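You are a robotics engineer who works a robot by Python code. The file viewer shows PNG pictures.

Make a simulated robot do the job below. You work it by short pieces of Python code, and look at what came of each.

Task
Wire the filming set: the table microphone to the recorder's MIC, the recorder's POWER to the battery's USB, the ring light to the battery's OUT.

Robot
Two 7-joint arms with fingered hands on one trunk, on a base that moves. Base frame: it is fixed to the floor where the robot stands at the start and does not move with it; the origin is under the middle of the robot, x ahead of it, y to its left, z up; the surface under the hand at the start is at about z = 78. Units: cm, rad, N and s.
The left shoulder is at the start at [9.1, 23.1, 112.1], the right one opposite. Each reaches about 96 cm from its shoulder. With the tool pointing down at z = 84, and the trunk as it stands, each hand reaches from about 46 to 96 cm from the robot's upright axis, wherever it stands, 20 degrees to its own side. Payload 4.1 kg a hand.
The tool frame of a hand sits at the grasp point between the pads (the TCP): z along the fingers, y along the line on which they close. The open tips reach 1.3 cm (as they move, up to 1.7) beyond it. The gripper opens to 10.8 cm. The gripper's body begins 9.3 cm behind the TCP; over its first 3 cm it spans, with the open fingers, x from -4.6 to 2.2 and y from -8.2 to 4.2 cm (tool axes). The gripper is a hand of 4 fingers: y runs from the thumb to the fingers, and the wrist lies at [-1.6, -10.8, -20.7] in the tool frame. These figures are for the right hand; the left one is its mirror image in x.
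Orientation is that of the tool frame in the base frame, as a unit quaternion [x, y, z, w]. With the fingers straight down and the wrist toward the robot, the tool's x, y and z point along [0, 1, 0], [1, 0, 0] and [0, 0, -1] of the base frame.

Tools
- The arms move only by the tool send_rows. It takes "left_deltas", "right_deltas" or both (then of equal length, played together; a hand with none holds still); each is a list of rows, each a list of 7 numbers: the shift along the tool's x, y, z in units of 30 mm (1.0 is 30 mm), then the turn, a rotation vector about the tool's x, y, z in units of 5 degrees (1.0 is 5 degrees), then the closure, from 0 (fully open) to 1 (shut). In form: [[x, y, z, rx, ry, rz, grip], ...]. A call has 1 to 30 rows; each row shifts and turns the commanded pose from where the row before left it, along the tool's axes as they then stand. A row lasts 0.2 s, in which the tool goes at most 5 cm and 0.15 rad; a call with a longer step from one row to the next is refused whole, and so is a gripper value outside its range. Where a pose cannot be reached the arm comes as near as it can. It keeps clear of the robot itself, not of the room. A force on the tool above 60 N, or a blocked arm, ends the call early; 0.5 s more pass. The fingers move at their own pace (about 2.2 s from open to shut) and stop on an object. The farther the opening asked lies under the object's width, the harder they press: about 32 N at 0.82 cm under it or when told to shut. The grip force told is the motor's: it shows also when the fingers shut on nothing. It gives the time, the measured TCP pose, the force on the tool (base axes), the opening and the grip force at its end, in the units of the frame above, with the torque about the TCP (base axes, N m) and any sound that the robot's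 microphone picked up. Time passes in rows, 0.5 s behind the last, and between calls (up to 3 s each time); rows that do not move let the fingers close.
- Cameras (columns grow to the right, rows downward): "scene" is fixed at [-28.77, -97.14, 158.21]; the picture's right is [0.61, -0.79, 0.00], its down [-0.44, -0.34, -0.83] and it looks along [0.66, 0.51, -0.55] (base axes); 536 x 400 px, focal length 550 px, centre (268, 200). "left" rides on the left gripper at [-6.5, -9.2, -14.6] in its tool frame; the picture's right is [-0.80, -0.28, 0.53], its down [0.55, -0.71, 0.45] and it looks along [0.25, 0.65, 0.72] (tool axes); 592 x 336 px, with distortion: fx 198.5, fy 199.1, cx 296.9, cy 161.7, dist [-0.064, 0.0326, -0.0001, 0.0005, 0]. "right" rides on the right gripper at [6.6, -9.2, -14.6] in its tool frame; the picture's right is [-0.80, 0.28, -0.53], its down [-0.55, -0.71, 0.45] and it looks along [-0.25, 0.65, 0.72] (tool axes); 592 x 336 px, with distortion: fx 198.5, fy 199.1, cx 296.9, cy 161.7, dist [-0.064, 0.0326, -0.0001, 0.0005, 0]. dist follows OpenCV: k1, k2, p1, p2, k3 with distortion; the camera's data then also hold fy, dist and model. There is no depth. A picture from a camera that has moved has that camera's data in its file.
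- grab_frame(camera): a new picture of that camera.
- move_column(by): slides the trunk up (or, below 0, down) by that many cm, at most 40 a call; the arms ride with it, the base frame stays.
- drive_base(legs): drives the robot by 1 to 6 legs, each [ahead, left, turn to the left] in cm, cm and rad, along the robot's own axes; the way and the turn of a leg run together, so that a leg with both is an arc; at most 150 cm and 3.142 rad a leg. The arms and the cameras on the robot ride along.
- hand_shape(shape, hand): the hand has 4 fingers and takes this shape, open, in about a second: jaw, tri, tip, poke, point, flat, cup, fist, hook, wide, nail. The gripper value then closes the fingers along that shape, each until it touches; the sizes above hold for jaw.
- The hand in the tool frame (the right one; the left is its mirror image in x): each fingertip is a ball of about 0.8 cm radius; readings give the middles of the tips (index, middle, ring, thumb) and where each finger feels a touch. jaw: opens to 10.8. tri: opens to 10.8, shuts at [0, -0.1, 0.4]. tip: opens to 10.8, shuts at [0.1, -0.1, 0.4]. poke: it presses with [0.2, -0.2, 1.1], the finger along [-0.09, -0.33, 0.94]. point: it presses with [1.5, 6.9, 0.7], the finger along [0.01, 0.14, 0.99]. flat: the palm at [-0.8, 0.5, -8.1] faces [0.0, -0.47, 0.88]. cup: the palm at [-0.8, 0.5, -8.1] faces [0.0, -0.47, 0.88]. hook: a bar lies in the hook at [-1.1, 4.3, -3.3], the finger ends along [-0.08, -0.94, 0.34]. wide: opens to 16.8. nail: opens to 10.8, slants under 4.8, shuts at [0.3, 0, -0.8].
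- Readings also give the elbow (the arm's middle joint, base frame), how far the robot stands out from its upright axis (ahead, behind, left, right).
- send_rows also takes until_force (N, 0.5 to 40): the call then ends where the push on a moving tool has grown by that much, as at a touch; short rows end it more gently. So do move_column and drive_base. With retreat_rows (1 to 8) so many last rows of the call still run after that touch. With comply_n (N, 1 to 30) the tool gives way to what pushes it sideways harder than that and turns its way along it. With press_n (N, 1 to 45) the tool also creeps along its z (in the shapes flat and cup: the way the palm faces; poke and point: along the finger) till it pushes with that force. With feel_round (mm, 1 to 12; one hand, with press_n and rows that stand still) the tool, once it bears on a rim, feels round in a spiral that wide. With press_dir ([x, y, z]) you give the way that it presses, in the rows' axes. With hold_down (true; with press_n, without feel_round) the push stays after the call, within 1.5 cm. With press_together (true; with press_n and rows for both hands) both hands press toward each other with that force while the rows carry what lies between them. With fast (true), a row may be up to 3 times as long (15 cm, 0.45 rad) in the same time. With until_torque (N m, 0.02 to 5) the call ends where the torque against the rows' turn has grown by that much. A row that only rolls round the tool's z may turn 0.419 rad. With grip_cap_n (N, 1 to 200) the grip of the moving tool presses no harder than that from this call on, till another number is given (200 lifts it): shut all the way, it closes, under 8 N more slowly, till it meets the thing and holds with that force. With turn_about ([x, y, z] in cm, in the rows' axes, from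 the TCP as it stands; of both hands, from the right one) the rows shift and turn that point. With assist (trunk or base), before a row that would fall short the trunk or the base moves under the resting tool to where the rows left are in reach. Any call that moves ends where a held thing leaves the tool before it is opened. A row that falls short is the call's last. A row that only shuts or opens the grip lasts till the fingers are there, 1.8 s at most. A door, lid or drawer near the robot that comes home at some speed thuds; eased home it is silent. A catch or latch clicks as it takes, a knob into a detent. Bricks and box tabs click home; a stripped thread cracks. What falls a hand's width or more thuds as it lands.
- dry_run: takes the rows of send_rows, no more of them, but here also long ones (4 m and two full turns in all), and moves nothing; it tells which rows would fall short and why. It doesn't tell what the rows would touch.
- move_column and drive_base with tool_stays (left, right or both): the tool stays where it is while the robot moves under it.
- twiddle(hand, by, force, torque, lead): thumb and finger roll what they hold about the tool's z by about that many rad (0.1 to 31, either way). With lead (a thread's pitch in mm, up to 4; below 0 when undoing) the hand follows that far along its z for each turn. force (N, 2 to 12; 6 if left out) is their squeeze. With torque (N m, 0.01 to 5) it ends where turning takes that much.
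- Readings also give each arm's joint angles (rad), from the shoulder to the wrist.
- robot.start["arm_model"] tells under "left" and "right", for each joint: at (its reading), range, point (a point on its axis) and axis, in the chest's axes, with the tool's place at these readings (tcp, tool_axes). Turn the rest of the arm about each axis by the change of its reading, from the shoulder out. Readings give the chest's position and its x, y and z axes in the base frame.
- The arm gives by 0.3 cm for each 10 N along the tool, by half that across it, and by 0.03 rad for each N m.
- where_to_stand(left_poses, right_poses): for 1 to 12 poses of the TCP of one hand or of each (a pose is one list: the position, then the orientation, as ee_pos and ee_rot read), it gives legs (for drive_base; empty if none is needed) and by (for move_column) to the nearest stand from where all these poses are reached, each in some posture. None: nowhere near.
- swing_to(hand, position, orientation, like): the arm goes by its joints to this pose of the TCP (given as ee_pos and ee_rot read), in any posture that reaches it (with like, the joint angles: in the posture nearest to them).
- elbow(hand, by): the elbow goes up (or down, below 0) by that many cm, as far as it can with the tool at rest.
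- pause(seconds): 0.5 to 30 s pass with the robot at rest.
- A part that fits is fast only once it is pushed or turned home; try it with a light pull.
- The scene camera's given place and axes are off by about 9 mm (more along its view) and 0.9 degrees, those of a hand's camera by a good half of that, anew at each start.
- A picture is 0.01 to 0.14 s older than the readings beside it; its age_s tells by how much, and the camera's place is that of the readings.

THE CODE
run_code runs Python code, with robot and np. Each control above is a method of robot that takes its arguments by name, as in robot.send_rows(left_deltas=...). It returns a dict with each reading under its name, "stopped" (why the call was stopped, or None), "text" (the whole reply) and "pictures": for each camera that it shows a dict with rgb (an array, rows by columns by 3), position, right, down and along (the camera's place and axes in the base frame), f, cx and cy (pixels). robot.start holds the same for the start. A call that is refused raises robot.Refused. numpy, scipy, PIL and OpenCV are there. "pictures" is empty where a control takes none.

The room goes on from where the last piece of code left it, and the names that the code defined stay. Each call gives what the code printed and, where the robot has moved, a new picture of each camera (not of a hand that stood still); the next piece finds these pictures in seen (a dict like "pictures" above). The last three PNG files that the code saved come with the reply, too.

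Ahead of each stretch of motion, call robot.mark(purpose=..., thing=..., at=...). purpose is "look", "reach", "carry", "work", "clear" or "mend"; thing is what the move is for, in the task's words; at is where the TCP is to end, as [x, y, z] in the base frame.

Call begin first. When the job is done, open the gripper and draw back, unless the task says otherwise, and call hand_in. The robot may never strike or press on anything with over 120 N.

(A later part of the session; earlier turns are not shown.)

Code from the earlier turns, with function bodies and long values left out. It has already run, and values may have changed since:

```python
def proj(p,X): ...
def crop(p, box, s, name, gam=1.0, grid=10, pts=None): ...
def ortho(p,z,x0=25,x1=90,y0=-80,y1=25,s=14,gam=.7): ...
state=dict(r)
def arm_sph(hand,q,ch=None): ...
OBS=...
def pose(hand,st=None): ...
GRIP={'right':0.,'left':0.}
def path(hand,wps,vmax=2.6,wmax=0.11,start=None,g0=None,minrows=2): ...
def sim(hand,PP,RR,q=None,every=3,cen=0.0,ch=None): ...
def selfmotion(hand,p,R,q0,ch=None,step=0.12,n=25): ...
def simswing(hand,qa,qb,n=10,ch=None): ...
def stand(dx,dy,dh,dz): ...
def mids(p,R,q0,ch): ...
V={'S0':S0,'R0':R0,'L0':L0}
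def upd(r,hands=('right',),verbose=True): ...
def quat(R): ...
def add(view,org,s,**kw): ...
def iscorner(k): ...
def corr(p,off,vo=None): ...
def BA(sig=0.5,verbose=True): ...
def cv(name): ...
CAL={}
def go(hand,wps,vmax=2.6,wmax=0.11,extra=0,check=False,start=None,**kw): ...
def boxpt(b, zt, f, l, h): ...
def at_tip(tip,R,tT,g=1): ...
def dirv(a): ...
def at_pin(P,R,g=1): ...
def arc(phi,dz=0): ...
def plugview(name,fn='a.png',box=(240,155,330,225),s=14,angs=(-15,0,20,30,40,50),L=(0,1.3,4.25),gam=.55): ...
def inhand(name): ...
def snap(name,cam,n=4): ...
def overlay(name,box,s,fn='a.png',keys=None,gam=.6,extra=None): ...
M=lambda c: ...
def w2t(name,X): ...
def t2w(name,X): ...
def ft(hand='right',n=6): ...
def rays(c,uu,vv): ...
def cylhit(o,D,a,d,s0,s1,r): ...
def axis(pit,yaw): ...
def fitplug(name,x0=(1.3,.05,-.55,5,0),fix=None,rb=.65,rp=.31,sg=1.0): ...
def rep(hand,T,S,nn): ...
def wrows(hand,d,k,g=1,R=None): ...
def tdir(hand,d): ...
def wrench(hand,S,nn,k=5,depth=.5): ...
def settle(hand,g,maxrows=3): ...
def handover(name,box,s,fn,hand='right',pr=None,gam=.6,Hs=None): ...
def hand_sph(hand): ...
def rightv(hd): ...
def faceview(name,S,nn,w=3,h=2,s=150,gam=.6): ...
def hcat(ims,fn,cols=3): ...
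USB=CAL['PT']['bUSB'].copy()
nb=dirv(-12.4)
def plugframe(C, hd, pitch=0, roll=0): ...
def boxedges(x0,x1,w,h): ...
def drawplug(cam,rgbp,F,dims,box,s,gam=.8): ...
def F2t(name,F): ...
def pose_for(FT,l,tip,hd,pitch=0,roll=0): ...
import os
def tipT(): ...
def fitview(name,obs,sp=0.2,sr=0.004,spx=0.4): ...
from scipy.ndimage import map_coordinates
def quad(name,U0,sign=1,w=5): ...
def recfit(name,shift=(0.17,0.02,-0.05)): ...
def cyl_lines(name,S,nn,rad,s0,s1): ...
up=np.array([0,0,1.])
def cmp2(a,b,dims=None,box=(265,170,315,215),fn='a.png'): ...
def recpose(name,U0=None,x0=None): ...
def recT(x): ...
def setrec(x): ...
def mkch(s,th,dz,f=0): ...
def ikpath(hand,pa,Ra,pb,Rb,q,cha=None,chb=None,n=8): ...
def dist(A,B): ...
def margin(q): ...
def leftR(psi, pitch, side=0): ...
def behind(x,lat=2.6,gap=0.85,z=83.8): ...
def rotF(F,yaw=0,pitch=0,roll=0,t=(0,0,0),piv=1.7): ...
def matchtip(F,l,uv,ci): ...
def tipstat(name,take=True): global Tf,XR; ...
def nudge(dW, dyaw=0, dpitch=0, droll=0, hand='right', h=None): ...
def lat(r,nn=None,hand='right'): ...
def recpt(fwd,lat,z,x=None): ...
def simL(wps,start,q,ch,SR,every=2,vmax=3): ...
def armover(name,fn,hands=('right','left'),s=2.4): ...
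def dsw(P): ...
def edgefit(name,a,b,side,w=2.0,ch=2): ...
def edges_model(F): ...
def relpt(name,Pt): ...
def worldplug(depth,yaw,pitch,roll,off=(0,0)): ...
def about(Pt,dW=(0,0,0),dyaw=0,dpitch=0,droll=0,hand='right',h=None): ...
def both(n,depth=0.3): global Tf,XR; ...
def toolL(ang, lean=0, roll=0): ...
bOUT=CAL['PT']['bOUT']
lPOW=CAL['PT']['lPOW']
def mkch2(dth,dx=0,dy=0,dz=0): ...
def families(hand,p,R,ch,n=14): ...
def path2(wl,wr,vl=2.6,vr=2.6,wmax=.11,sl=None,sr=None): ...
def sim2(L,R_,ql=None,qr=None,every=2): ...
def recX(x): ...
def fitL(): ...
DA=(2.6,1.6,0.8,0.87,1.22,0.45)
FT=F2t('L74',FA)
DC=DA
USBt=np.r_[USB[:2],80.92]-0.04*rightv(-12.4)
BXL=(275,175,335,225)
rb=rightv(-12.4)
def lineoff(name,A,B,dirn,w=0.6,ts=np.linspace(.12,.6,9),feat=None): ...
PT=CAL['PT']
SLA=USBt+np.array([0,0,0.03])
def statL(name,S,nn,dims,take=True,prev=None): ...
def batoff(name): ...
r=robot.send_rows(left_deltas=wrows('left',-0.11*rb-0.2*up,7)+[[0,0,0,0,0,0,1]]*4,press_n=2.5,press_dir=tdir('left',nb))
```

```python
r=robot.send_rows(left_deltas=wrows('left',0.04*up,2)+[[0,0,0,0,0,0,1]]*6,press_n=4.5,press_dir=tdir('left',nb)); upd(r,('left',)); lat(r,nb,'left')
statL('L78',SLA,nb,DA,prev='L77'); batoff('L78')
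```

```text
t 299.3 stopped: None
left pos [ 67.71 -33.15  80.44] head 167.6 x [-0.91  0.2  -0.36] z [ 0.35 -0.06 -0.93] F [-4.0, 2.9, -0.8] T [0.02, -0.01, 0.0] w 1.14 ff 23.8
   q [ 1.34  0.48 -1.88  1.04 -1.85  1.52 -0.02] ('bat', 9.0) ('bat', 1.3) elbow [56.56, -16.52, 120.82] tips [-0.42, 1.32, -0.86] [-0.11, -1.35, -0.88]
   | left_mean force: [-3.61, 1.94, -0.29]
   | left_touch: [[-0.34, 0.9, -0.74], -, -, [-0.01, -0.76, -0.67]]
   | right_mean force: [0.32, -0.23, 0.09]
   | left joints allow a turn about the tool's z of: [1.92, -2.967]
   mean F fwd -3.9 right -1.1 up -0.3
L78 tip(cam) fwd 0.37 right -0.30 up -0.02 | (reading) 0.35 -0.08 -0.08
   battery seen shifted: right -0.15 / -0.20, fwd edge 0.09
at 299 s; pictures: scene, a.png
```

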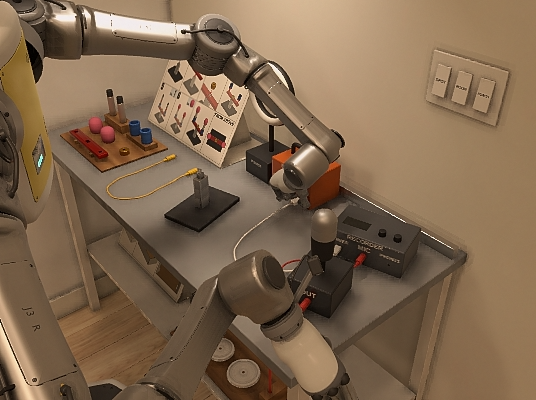

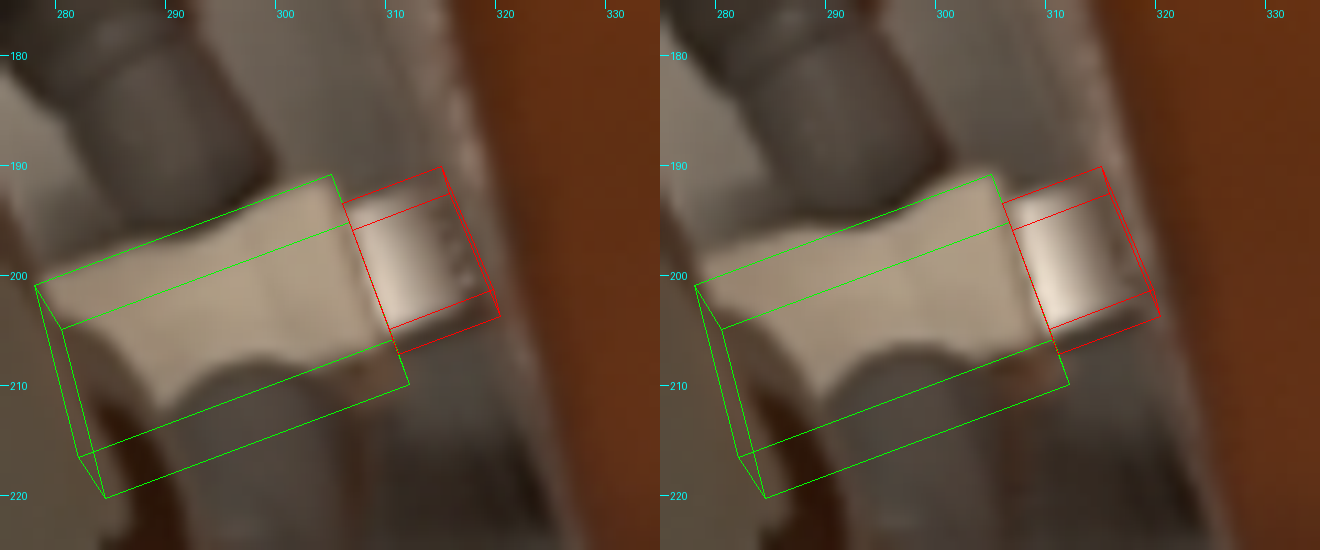

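```python
r=robot.send_rows(left_deltas=wrows('left',-0.07*rb,2)+[[0,0,0,0,0,0,1]]*7,press_n=12,press_dir=tdir('left',nb)); upd(r,('left',)); lat(r,nb,'left')
statL('L79',SLA,nb,DA,prev='L78'); batoff('L79')
```

```text
t 301.6 stopped: None
left pos [ 67.94 -33.13  80.48] head 167.6 x [-0.91  0.2  -0.36] z [ 0.35 -0.06 -0.93] F [-10.3, 4.1, 1.2] T [-0.06, -0.09, 0.01] w 1.14 ff 23.8
   q [ 1.34  0.48 -1.88  1.02 -1.84  1.52 -0.04] ('bat', 8.7) ('bat', 0.9) elbow [56.45, -16.39, 120.82] tips [-0.42, 1.32, -0.86] [-0.11, -1.35, -0.88]
   | left_mean force: [-9.25, 3.89, 0.59]
   | left_touch: [[-0.28, 0.95, -0.76], -, -, [-0.08, -0.78, -0.88]]
   | right_mean force: [-0.14, 0.02, 0.0]
   | left joints allow a turn about the tool's z of: [1.92, -3.142]
   mean F fwd -9.9 right -1.8 up 0.6
L79 tip(cam) fwd 0.60 right -0.19 up 0.03 | (reading) 0.57 -0.15 -0.04
   battery seen shifted: right -0.05 / -0.12, fwd edge 0.05
at 302 s; pictures: scene, left, a.png
```

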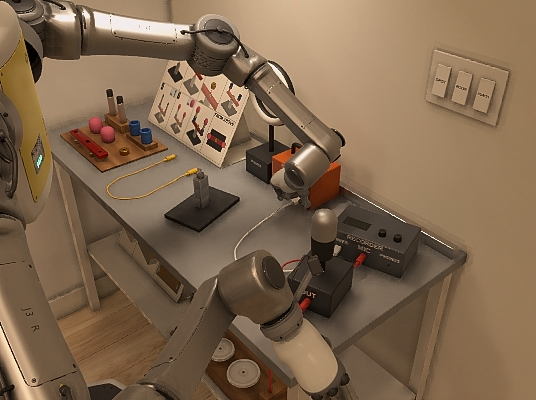

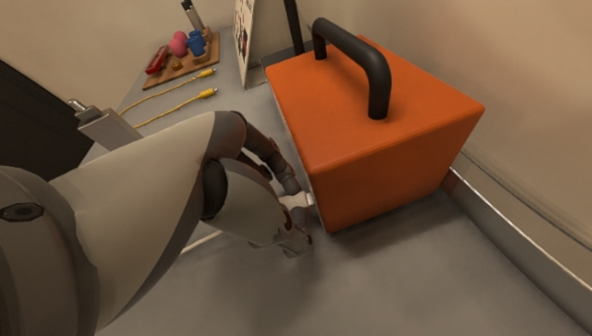

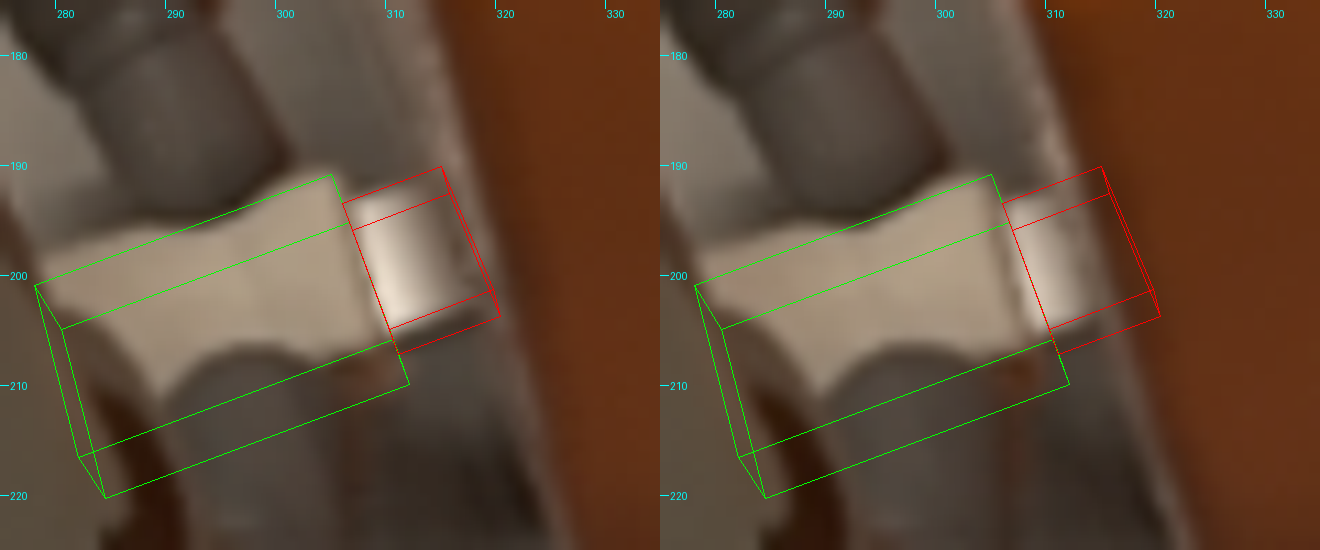

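```python
p1,R1=about(np.array([-0.17,0,-0.45]),dyaw=2,hand='left',h=-12.4)
rows,_,_=path('left',[(p1,R1,1)],vmax=.3,wmax=.03)
r=robot.send_rows(left_deltas=rows+[[0,0,0,0,0,0,1]]*6,press_n=15,press_dir=tdir('left',nb)); upd(r,('left',)); lat(r,nb,'left')
statL('L80',SLA,nb,DA,prev='L79'); batoff('L80')
```

```text
t 303.6 stopped: None
left pos [ 68.43 -33.31  80.41] head 169.5 x [-0.92  0.17 -0.35] z [ 0.35 -0.05 -0.94] F [-13.5, 2.7, 2.3] T [-0.04, -0.12, 0.04] w 1.14 ff 24.1
   q [ 1.34  0.47 -1.87  0.98 -1.83  1.53 -0.05] ('bat', 8.5) ('bat', 0.5) elbow [56.12, -16.89, 120.26] tips [-0.42, 1.32, -0.86] [-0.11, -1.35, -0.88]
   | left_mean force: [-11.59, 2.43, 1.51]
   | left_touch: [[-0.31, 0.98, -0.66], -, -, [0.07, -0.83, -0.69]]
   | right_mean force: [-0.03, 0.01, -0.15]
   | left joints allow a turn about the tool's z of: [1.92, -2.967]
   | heard: snap
   mean F fwd -11.8 right 0.1 up 1.5
L80 tip(cam) fwd 0.95 right -0.25 up -0.04 | (reading) 1.09 -0.14 -0.12
   battery seen shifted: right -0.05 / -0.11, fwd edge 0.00
at 304 s; pictures: scene, left, a.png
```

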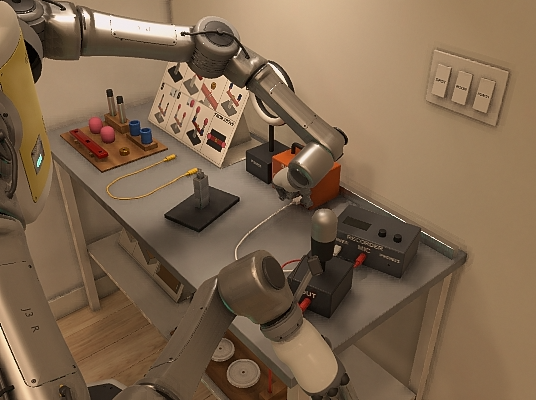

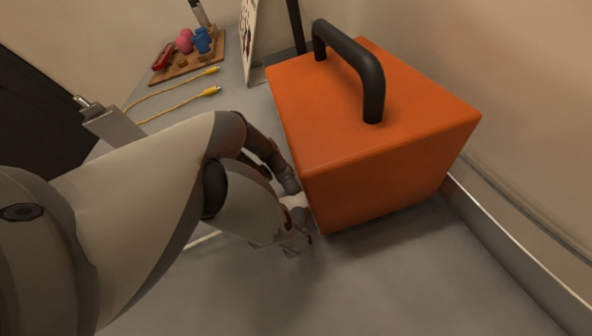

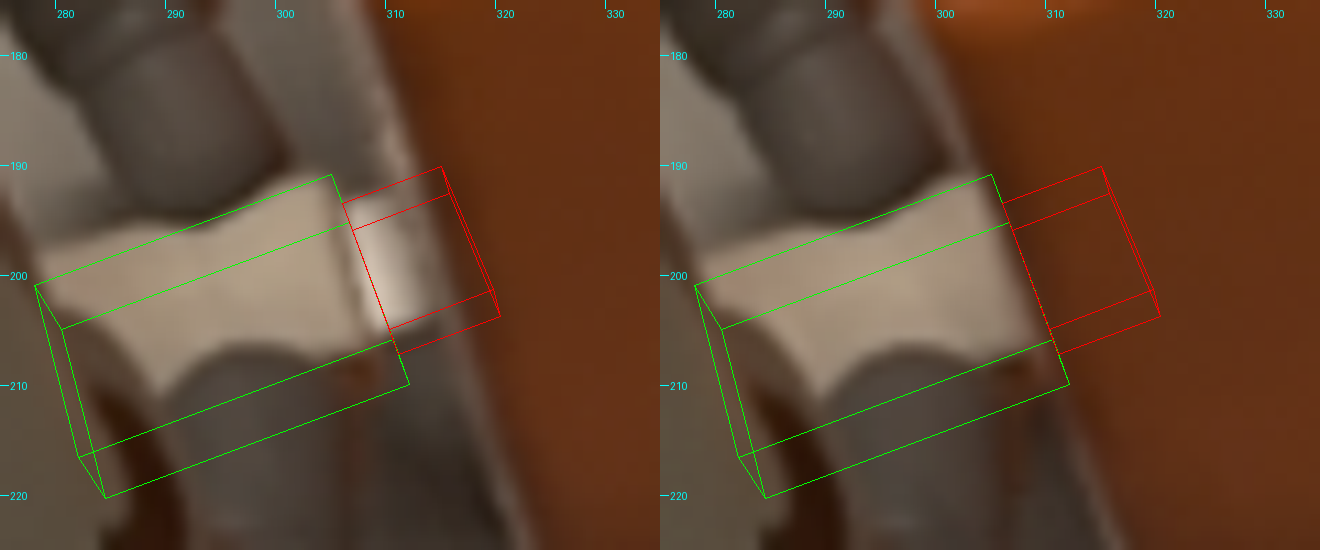

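```python
robot.mark(purpose='work',thing="light pull on the USB-A plug",at=list(map(float,pose('left')[0])))
r=robot.send_rows(left_deltas=[[0,0,0,0,0,0,1]]*10,press_n=3,press_dir=tdir('left',-nb)); upd(r,('left',)); lat(r,nb,'left')
statL('L81',SLA,nb,DA,prev='L80'); batoff('L81'); snap('S81','scene',6)
ortho(cv('L81'),78.6,50,76,-8,18,35,0.8).save('b.png')
```

```text
t 306.1 stopped: None
left pos [ 68.17 -33.18  80.39] head 169.7 x [-0.92  0.17 -0.36] z [ 0.35 -0.05 -0.93] F [2.9, -1.8, -1.1] T [0.0, 0.01, 0.0] w 1.12 ff 23.6
   q [ 1.34  0.47 -1.87  1.   -1.83  1.53 -0.03] ('bat', 8.7) ('bat', 0.9) elbow [56.38, -16.51, 120.39] tips [-0.42, 1.32, -0.86] [-0.11, -1.35, -0.88]
   | left_mean force: [2.08, -1.79, 0.11]
   | left_touch: [[-0.35, 0.9, -0.69], -, -, [-0.17, -0.84, -0.68]]
   | right_mean force: [-0.18, 0.16, -0.19]
   | left joints allow a turn about the tool's z of: [2.094, -2.967]
   mean F fwd 2.4 right 1.3 up 0.1
L81 tip(cam) fwd 0.79 right -0.39 up -0.08 | (reading) 0.80 -0.22 -0.13
   battery seen shifted: right -0.11 / -0.19, fwd edge 0.06
at 306 s; pictures: scene, a.png, b.png
```

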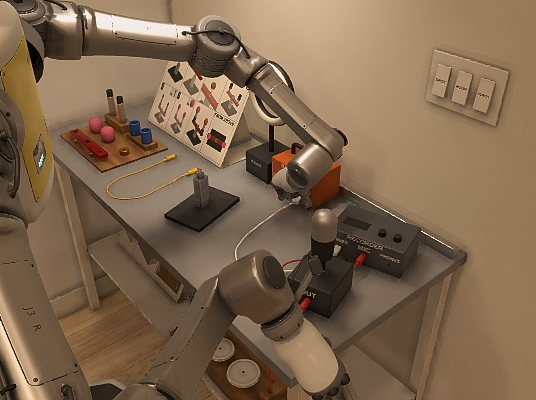

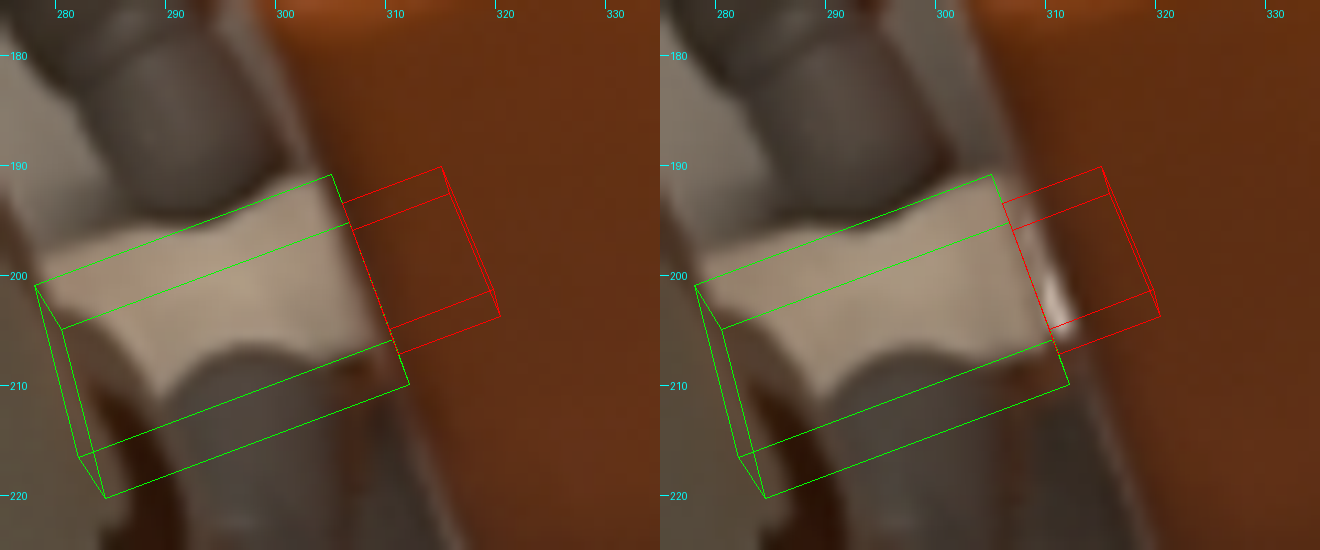

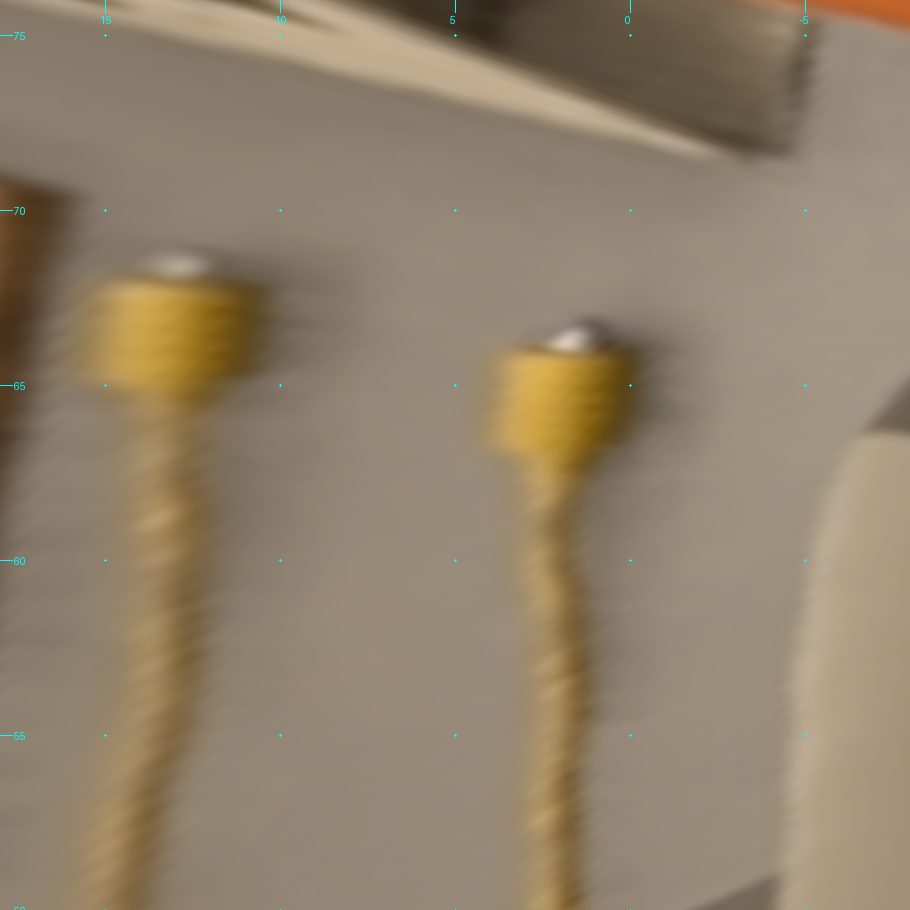

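```python
import inspect
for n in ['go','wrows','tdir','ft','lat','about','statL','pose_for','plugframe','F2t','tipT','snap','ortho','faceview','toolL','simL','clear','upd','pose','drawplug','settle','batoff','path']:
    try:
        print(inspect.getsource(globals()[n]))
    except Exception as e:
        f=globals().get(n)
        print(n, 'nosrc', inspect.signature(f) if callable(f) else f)
print(state)
print(nb,rb,bOUT,lPOW,USB)
```

```text
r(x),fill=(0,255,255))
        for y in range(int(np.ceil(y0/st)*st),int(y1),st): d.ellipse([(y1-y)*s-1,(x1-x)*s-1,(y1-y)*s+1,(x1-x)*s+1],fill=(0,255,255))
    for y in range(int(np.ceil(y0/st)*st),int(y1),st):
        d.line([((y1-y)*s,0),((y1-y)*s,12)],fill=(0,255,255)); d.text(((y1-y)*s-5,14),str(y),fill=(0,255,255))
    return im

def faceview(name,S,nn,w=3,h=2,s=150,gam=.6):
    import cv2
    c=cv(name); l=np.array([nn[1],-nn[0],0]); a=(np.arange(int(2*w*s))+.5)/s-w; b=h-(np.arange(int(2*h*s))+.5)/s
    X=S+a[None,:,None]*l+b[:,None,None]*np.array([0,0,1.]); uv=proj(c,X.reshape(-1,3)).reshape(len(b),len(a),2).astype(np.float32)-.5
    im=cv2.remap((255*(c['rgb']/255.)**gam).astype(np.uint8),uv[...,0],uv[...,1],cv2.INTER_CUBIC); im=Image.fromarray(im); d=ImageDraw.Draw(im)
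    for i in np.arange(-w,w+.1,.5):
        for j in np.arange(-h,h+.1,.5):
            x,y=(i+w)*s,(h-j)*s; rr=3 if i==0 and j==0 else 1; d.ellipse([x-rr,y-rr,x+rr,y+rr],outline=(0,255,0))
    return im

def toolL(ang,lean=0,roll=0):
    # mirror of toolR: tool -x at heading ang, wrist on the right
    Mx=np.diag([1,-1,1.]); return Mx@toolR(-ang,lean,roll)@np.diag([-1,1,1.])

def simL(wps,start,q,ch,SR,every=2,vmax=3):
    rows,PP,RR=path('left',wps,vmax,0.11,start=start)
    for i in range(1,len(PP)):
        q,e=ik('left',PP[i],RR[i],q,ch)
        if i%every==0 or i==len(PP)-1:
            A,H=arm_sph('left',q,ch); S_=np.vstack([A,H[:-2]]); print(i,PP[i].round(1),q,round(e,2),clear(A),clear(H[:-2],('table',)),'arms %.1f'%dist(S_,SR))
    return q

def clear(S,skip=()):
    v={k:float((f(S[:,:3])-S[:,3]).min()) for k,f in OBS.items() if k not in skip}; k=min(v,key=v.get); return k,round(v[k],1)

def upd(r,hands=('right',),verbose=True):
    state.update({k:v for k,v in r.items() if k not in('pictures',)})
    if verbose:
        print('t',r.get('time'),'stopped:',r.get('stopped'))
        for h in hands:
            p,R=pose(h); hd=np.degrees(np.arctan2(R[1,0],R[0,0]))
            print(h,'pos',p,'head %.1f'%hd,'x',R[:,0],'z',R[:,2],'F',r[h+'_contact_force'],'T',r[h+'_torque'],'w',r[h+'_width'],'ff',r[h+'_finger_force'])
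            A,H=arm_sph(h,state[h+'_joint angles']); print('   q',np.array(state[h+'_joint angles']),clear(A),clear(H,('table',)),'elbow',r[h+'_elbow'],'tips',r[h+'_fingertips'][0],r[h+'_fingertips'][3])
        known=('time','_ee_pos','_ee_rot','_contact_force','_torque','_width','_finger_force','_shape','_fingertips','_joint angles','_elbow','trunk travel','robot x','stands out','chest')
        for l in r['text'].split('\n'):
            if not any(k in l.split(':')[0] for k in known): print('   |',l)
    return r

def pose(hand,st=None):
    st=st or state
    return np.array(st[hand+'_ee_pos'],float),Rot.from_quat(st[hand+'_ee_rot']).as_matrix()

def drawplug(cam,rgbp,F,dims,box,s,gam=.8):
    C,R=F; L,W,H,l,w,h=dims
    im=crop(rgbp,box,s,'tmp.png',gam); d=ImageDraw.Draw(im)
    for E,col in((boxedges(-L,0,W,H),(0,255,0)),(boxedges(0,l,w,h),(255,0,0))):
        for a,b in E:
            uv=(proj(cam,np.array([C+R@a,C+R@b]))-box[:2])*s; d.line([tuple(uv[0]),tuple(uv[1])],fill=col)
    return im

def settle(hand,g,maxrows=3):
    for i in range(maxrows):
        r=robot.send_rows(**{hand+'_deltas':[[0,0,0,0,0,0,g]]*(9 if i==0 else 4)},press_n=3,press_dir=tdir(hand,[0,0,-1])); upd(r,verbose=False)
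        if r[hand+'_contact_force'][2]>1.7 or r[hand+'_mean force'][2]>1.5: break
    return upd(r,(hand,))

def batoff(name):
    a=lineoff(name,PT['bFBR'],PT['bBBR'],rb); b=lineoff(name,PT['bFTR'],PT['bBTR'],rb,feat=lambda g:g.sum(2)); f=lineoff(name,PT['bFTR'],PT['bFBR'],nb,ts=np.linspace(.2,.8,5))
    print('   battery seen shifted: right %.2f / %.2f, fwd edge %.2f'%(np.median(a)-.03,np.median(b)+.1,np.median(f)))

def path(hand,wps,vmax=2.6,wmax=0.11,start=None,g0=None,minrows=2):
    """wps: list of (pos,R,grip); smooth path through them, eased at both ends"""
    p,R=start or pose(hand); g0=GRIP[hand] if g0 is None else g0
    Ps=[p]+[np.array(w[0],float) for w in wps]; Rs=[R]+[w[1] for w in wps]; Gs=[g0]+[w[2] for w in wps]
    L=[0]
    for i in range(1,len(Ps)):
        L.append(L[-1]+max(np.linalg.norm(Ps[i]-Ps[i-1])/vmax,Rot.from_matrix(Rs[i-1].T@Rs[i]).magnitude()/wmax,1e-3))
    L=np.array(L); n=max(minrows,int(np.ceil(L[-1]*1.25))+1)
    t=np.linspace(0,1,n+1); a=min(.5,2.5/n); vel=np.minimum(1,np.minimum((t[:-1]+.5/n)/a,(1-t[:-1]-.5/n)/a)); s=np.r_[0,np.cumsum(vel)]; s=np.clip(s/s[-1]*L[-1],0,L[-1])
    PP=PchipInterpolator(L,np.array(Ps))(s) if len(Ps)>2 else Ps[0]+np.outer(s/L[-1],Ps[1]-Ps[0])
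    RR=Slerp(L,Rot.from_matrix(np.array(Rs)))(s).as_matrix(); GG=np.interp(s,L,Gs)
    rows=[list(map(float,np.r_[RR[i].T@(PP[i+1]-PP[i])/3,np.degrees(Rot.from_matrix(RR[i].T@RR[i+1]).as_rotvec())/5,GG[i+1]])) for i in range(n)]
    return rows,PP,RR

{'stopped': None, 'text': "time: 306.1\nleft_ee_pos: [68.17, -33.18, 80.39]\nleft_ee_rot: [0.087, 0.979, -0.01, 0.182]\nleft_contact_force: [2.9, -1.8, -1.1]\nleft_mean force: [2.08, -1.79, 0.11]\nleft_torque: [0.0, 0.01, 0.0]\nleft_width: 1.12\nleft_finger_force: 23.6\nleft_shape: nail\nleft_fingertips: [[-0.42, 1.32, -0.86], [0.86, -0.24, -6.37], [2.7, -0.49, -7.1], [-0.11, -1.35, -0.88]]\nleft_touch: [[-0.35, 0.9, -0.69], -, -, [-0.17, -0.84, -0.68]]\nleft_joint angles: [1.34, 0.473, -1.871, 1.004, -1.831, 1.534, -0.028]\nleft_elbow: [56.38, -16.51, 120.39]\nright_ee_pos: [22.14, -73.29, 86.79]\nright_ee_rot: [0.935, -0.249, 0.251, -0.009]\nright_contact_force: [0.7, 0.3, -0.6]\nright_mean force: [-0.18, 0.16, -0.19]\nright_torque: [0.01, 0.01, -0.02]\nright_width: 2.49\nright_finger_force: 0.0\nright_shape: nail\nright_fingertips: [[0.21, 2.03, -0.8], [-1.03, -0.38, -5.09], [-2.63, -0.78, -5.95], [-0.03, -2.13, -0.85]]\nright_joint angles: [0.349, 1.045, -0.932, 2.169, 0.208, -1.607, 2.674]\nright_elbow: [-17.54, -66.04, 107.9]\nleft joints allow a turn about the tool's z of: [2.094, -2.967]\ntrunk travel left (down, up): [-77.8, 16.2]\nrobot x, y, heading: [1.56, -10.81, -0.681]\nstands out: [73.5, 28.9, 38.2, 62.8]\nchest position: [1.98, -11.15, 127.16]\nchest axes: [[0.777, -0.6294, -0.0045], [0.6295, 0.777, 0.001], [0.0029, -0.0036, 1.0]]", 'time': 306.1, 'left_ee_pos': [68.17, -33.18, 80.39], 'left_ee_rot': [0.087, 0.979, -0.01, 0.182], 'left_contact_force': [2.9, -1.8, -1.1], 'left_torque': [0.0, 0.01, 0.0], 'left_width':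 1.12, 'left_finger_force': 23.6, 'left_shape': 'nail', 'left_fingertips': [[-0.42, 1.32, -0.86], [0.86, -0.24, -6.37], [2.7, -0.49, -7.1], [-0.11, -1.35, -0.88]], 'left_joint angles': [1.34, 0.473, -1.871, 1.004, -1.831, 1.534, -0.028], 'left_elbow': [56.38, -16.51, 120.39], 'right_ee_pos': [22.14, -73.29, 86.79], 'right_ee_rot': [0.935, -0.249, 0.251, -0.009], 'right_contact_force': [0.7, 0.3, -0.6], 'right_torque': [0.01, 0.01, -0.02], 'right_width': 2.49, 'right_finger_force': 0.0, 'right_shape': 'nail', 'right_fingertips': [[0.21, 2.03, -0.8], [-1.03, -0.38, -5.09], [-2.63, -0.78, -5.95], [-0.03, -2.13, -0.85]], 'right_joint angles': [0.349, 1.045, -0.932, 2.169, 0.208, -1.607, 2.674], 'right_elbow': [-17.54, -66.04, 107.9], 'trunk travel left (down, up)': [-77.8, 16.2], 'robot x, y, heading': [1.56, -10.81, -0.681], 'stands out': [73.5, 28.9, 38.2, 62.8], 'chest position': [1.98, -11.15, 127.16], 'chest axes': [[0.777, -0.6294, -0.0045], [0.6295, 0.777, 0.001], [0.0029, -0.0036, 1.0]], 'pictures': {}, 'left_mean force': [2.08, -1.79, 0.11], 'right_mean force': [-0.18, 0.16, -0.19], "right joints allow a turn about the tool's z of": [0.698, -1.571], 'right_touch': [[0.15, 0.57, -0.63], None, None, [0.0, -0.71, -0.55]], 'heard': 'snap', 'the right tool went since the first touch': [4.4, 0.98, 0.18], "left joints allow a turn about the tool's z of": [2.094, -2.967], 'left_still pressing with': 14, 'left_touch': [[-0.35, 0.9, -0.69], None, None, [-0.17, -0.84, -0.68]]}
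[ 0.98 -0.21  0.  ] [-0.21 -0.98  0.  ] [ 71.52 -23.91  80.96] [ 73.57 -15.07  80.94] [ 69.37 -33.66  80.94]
at 306 s; pictures: none, as the robot has not moved
```

```python
p,R=pose('left')
robot.mark(purpose='work',thing="USB plug in the battery's USB",at=list(map(float,p+0.3*nb)))
r=robot.send_rows(left_deltas=wrows('left',-0.05*rb,7),press_n=10,press_dir=tdir('left',nb)); upd(r,('left',)); lat(r,nb,'left')
statL('L82',SLA,nb,DC,prev='L81'); batoff('L82')
```

```text
t 308.0 stopped: None
left pos [ 68.3  -33.31  80.67] head 169.7 x [-0.92  0.17 -0.36] z [ 0.35 -0.05 -0.93] F [-9.5, 0.4, 2.1] T [-0.05, -0.07, 0.08] w 1.14 ff 24.1
   q [ 1.34  0.47 -1.87  0.98 -1.83  1.53 -0.04] ('bat', 8.5) ('bat', 0.6) elbow [55.68, -16.79, 120.36] tips [-0.42, 1.32, -0.86] [-0.1, -1.47, -1.0]
   | left_touch: [[-0.27, 0.88, -0.72], -, -, [0.04, -0.84, -0.62]]
   | left joints allow a turn about the tool's z of: [1.92, -2.967]
Traceback (most recent call last):
  File "code164", line 3, in <module>
    r=robot.send_rows(left_deltas=wrows('left',-0.05*rb,7),press_n=10,press_dir=tdir('left',nb)); upd(r,('left',)); lat(r,nb,'left')
                                                                                                                    ~~~^^^^^^^^^^^^^
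  File "code110", line 3, in lat
    nn=nr2 if nn is None else nn; F=np.array(r[hand+'_mean force']); print('   mean F fwd %.1f right %.1f up %.1f'%(F@nn,F@np.array([nn[1],-nn[0],0]),F[2]))
                                             ~^^^^^^^^^^^^^^^^^^^^
KeyError: 'left_mean force'
at 308 s; pictures: scene
```

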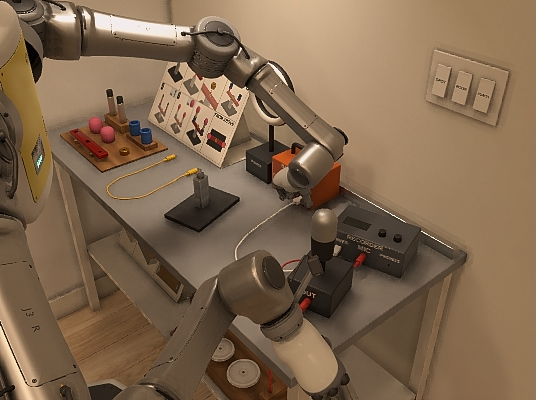

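```python
statL('L82',SLA,nb,DC,prev='L81'); batoff('L82')
crop(V['L82'],(220,120,400,260),5,'b.png',.7)
```

```text
L82 tip(cam) fwd 1.12 right -0.21 up -0.03 | (reading) 0.96 -0.12 0.15
   battery seen shifted: right -0.03 / -0.13, fwd edge 0.14
at 308 s; pictures: a.png, b.png
```

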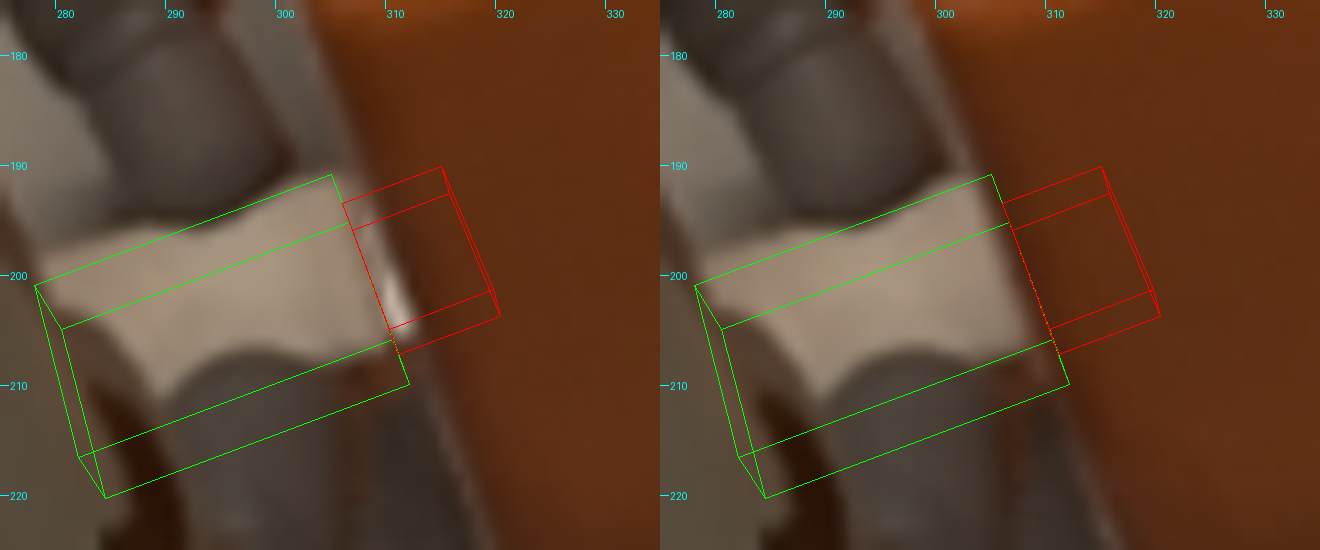

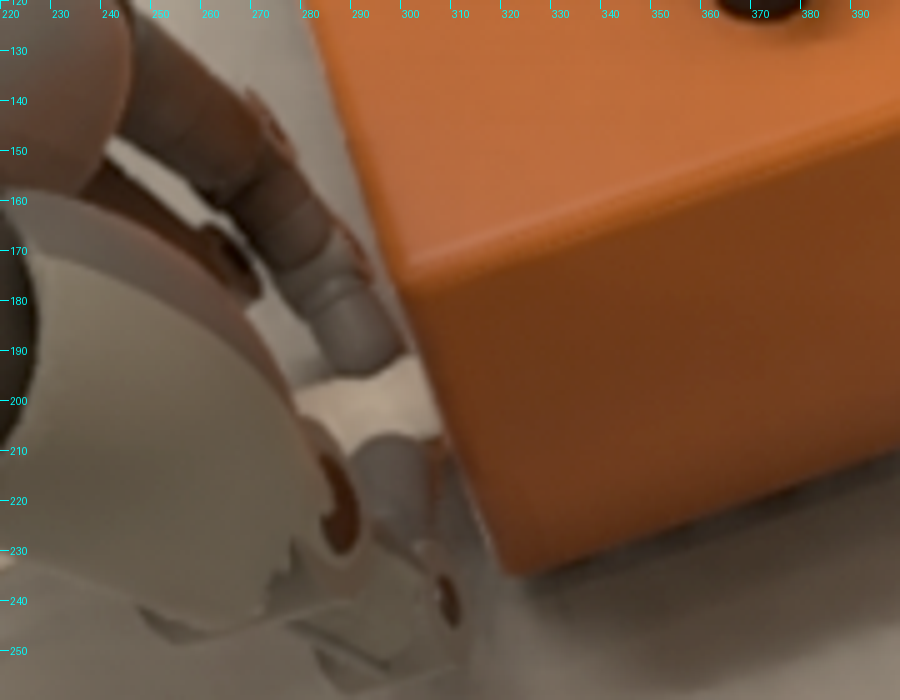

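```python
snap('S82','scene',8)
ortho(cv('S82'),78.65,40,76,-8,22,30,.7).save('a.png')
crop(V['S82'],(95,135,225,215),9,'b.png',.7)
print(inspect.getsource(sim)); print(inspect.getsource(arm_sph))
import collections
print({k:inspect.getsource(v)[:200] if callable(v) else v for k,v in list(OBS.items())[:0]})
```

```text
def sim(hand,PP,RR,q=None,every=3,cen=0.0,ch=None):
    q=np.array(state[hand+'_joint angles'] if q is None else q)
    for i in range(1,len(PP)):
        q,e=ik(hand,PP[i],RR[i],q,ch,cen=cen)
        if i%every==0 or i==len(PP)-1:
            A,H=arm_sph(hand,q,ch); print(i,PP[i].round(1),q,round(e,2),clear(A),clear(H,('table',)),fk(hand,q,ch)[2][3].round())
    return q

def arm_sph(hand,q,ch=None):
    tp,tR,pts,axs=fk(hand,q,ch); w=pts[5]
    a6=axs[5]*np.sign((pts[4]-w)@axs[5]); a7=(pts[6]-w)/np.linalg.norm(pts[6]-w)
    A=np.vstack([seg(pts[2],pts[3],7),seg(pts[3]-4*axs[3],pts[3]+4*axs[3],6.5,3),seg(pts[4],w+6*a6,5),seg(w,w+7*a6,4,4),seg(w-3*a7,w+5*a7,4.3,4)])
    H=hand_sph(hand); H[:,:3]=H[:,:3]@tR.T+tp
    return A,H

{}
at 308 s; pictures: a.png, b.png
```

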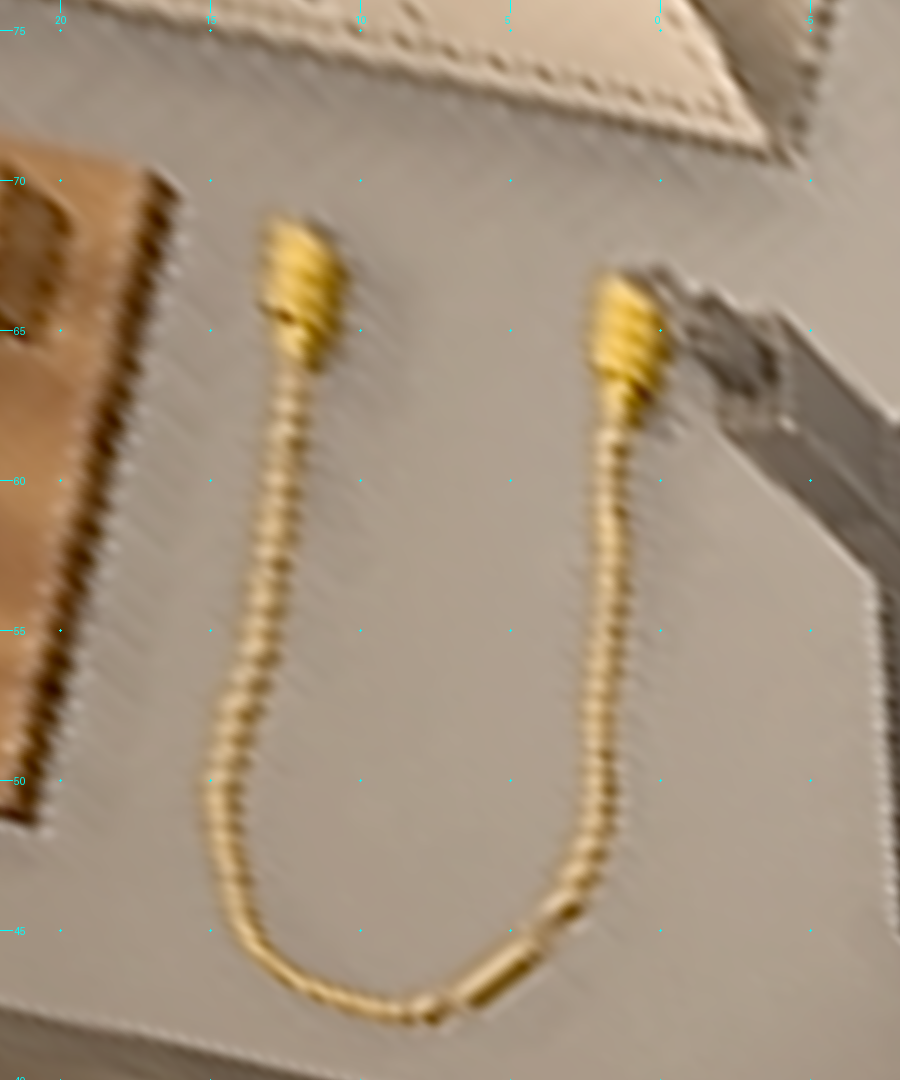

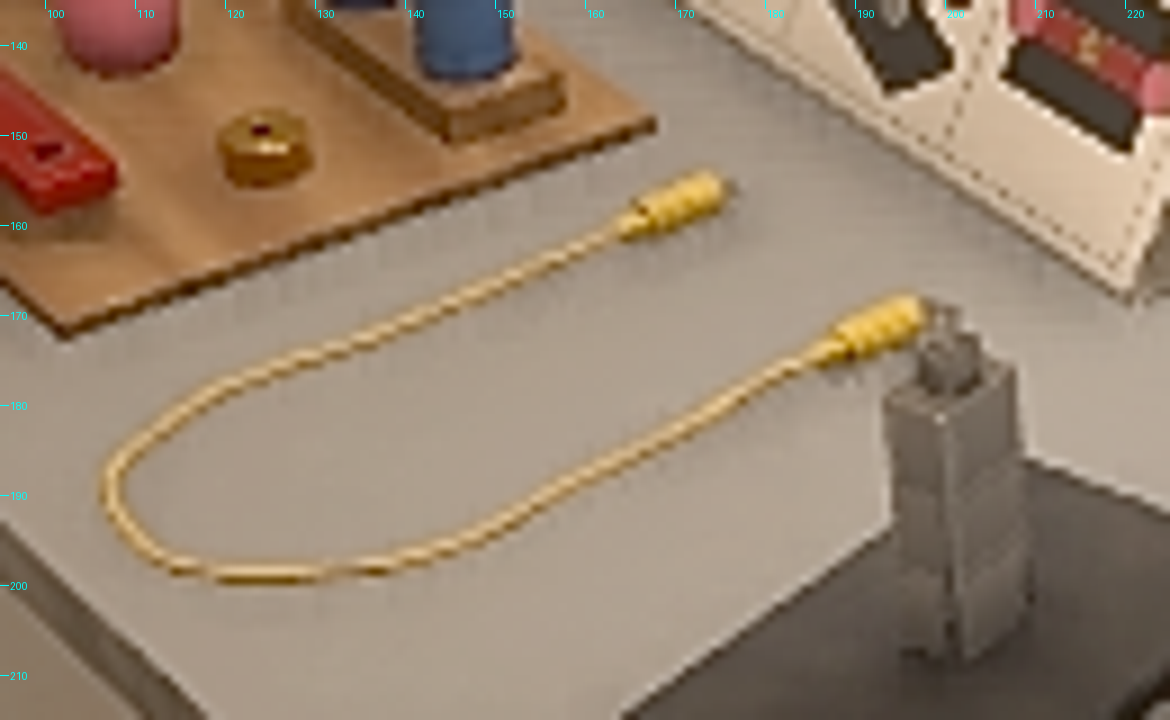

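```python
p,R=pose('left')
RY=toolL(-3,21,-1)
print(RY, R)
pY=np.array([65.2,1.0,78.1])
wps=[(p-0.9*nb+[0,0,3.2],R,0.72),(np.array([65.0,-27,88.5]),toolL(-9,21,-1),0.72),(np.array([66,-12,89.5]),toolL(-6,21,-1),0.72),(pY+[0,-0.7,7],RY,0.72),(pY+[0,0,3.0],RY,0.72)]
rows,PP,RR=path('left',wps,2.6,0.11); print(len(rows))
q=sim('left',PP,RR,every=1)
print(robot.dry_run(left_deltas=rows)['text'][:600])
```

```text
[[-0.93  0.05  0.36]
 [ 0.06  1.   -0.  ]
 [-0.36  0.02 -0.93]] [[-0.92  0.17  0.35]
 [ 0.17  0.98 -0.05]
 [-0.36  0.01 -0.93]]
22
1 [ 68.2 -33.3  81.1] [ 1.34  0.46 -1.87  0.98 -1.83  1.54 -0.05] 0.0 ('bat', 8.8) ('bat', 0.6) [ 56. -17. 121.]
2 [ 67.8 -33.2  82.5] [ 1.37  0.49 -1.87  1.03 -1.82  1.56 -0.03] 0.0 ('mic', 9.8) ('bat', 0.9) [ 56. -17. 122.]
3 [ 67.2 -33.   84.4] [ 1.39  0.52 -1.86  1.1  -1.81  1.58 -0.  ] 0.0 ('mic', 10.2) ('bat', 1.6) [ 57. -16. 123.]
4 [ 66.4 -31.8  86. ] [ 1.42  0.56 -1.86  1.2  -1.79  1.61  0.05] 0.0 ('ring', 11.0) ('bat', 2.5) [ 58. -15. 125.]
5 [ 65.5 -29.8  87.5] [ 1.44  0.62 -1.87  1.31 -1.79  1.62  0.1 ] 0.0 ('ring', 11.0) ('bat', 3.9) [ 59. -13. 126.]
6 [ 65.  -27.6  88.4] [ 1.45  0.68 -1.87  1.4  -1.79  1.63  0.14] 0.0 ('ring', 11.0) ('bat', 5.0) [ 59. -12. 127.]
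7 [ 65.  -25.7  88.7] [ 1.45  0.72 -1.88  1.46 -1.79  1.63  0.16] 0.0 ('ring', 10.5) ('bat', 5.5) [ 60. -10. 128.]
8 [ 65.2 -23.6  88.9] [ 1.45  0.77 -1.89  1.52 -1.8   1.62  0.18] 0.0 ('ring', 10.2) ('bat', 5.9) [ 61.  -8. 129.]
9 [ 65.3 -21.3  89.1] [ 1.45  0.82 -1.9   1.58 -1.81  1.61  0.2 ] 0.0 ('ring', 9.7) ('bat', 6.2) [ 61.  -6. 129.]
10 [ 65.6 -19.   89.3] [ 1.45  0.87 -1.92  1.63 -1.83  1.6   0.21] 0.0 ('ring', 9.4) ('bat', 6.5) [ 61.  -5. 130.]
11 [ 65.8 -16.7  89.4] [ 1.45  0.92 -1.93  1.67 -1.84  1.59  0.22] 0.0 ('ring', 9.0) ('post', 6.6) [ 62.  -3. 130.]
12 [ 65.9 -14.4  89.5] [ 1.45  0.97 -1.95  1.72 -1.86  1.58  0.23] 0.0 ('ring', 9.0) ('post', 6.7) [ 62.  -1. 131.]
13 [ 66.  -12.2  89.5] [ 1.44  1.02 -1.96  1.76 -1.88  1.56  0.24] 0.0 ('ring', 9.1) ('post', 6.7) [ 62.   1. 131.]
14 [65.9 -9.9 89.4] [ 1.43  1.07 -1.98  1.8  -1.9   1.55  0.25] 0.0 ('ring', 9.3) ('card', 5.7) [ 62.   3. 131.]
15 [65.8 -7.3 88.9] [ 1.42  1.12 -2.    1.84 -1.93  1.53  0.26] 0.0 ('post', 9.3) ('card', 5.1) [ 62.   5. 131.]
16 [65.6 -4.8 88.2] [ 1.4   1.16 -2.02  1.87 -1.96  1.51  0.27] 0.0 ('post', 8.6) ('card', 4.9) [ 61.   7. 131.]
17 [65.4 -2.5 87.3] [ 1.38  1.19 -2.04  1.88 -2.    1.48  0.29] 0.0 ('post', 8.1) ('card', 5.2) [ 61.   8. 131.]
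18 [65.3 -0.7 86.2] [ 1.35  1.21 -2.05  1.89 -2.02  1.46  0.3 ] 0.0 ('post', 7.6) ('card', 5.5) [ 61.   9. 131.]
19 [65.2  0.3 85.1] [ 1.33  1.21 -2.06  1.88 -2.04  1.44  0.31] 0.0 ('post', 7.0) ('card', 5.6) [ 61.   9. 130.]
20 [65.2  0.8 83.1] [ 1.29  1.19 -2.07  1.84 -2.06  1.41  0.32] 0.0 ('post', 5.7) ('card', 5.6) [ 61.   9. 129.]
21 [65.2  1.  81.6] [ 1.26  1.16 -2.07  1.81 -2.07  1.39  0.33] 0.0 ('post', 4.7) ('post', 5.3) [ 61.   8. 127.]
22 [65.2  1.  81.1] [ 1.25  1.15 -2.07  1.8  -2.08  1.38  0.33] 0.0 ('post', 4.4) ('post', 4.9) [ 61.   8. 127.]
every row is in reach
left fingertips at the last pose, as now bent (base frame): [[65.9, 2.3, 81.9], [62.6, 0.9, 86.6], [60.7, 0.7, 86.6], [65.4, -0.3, 81.9]]
at 308 s; pictures: scene
```

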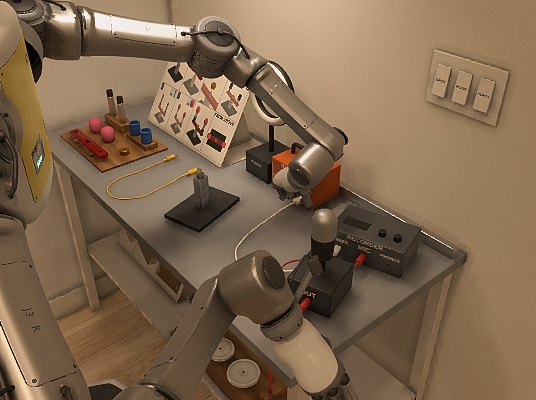

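```python
p,R=pose('left')
robot.mark(purpose='clear',thing="USB plug in the battery's USB",at=[65.0,-27.0,88.5])
r=robot.send_rows(left_deltas=wrows('left',-0.12*nb+np.array([0,0,-.08]),1,g=1)+[[0,0,0,0,0,0,0.72]]*2); upd(r,('left',)); GRIP['left']=0.72
snap('L83','left',4); crop(V['L83'],(220,120,400,260),5,'b.png',.7)
```

```text
t 309.9 stopped: None
left pos [ 68.66 -33.46  80.27] head 169.4 x [-0.92  0.17 -0.36] z [ 0.36 -0.05 -0.93] F [-0.5, -0.1, -0.6] T [0.0, 0.01, 0.02] w 2.93 ff 0.1
   q [ 1.33  0.47 -1.87  0.98 -1.83  1.53 -0.05] ('bat', 8.0) ('bat', 0.2) elbow [56.08, -16.86, 120.28] tips [-0.2, 2.29, -0.74] [-0.01, -2.3, -0.92]
   | left_mean force: [-0.04, 0.28, -0.01]
   | right_mean force: [0.01, -0.06, -0.03]
   | left joints allow a turn about the tool's z of: [2.094, -2.967]
at 310 s; pictures: scene, left, b.png
```

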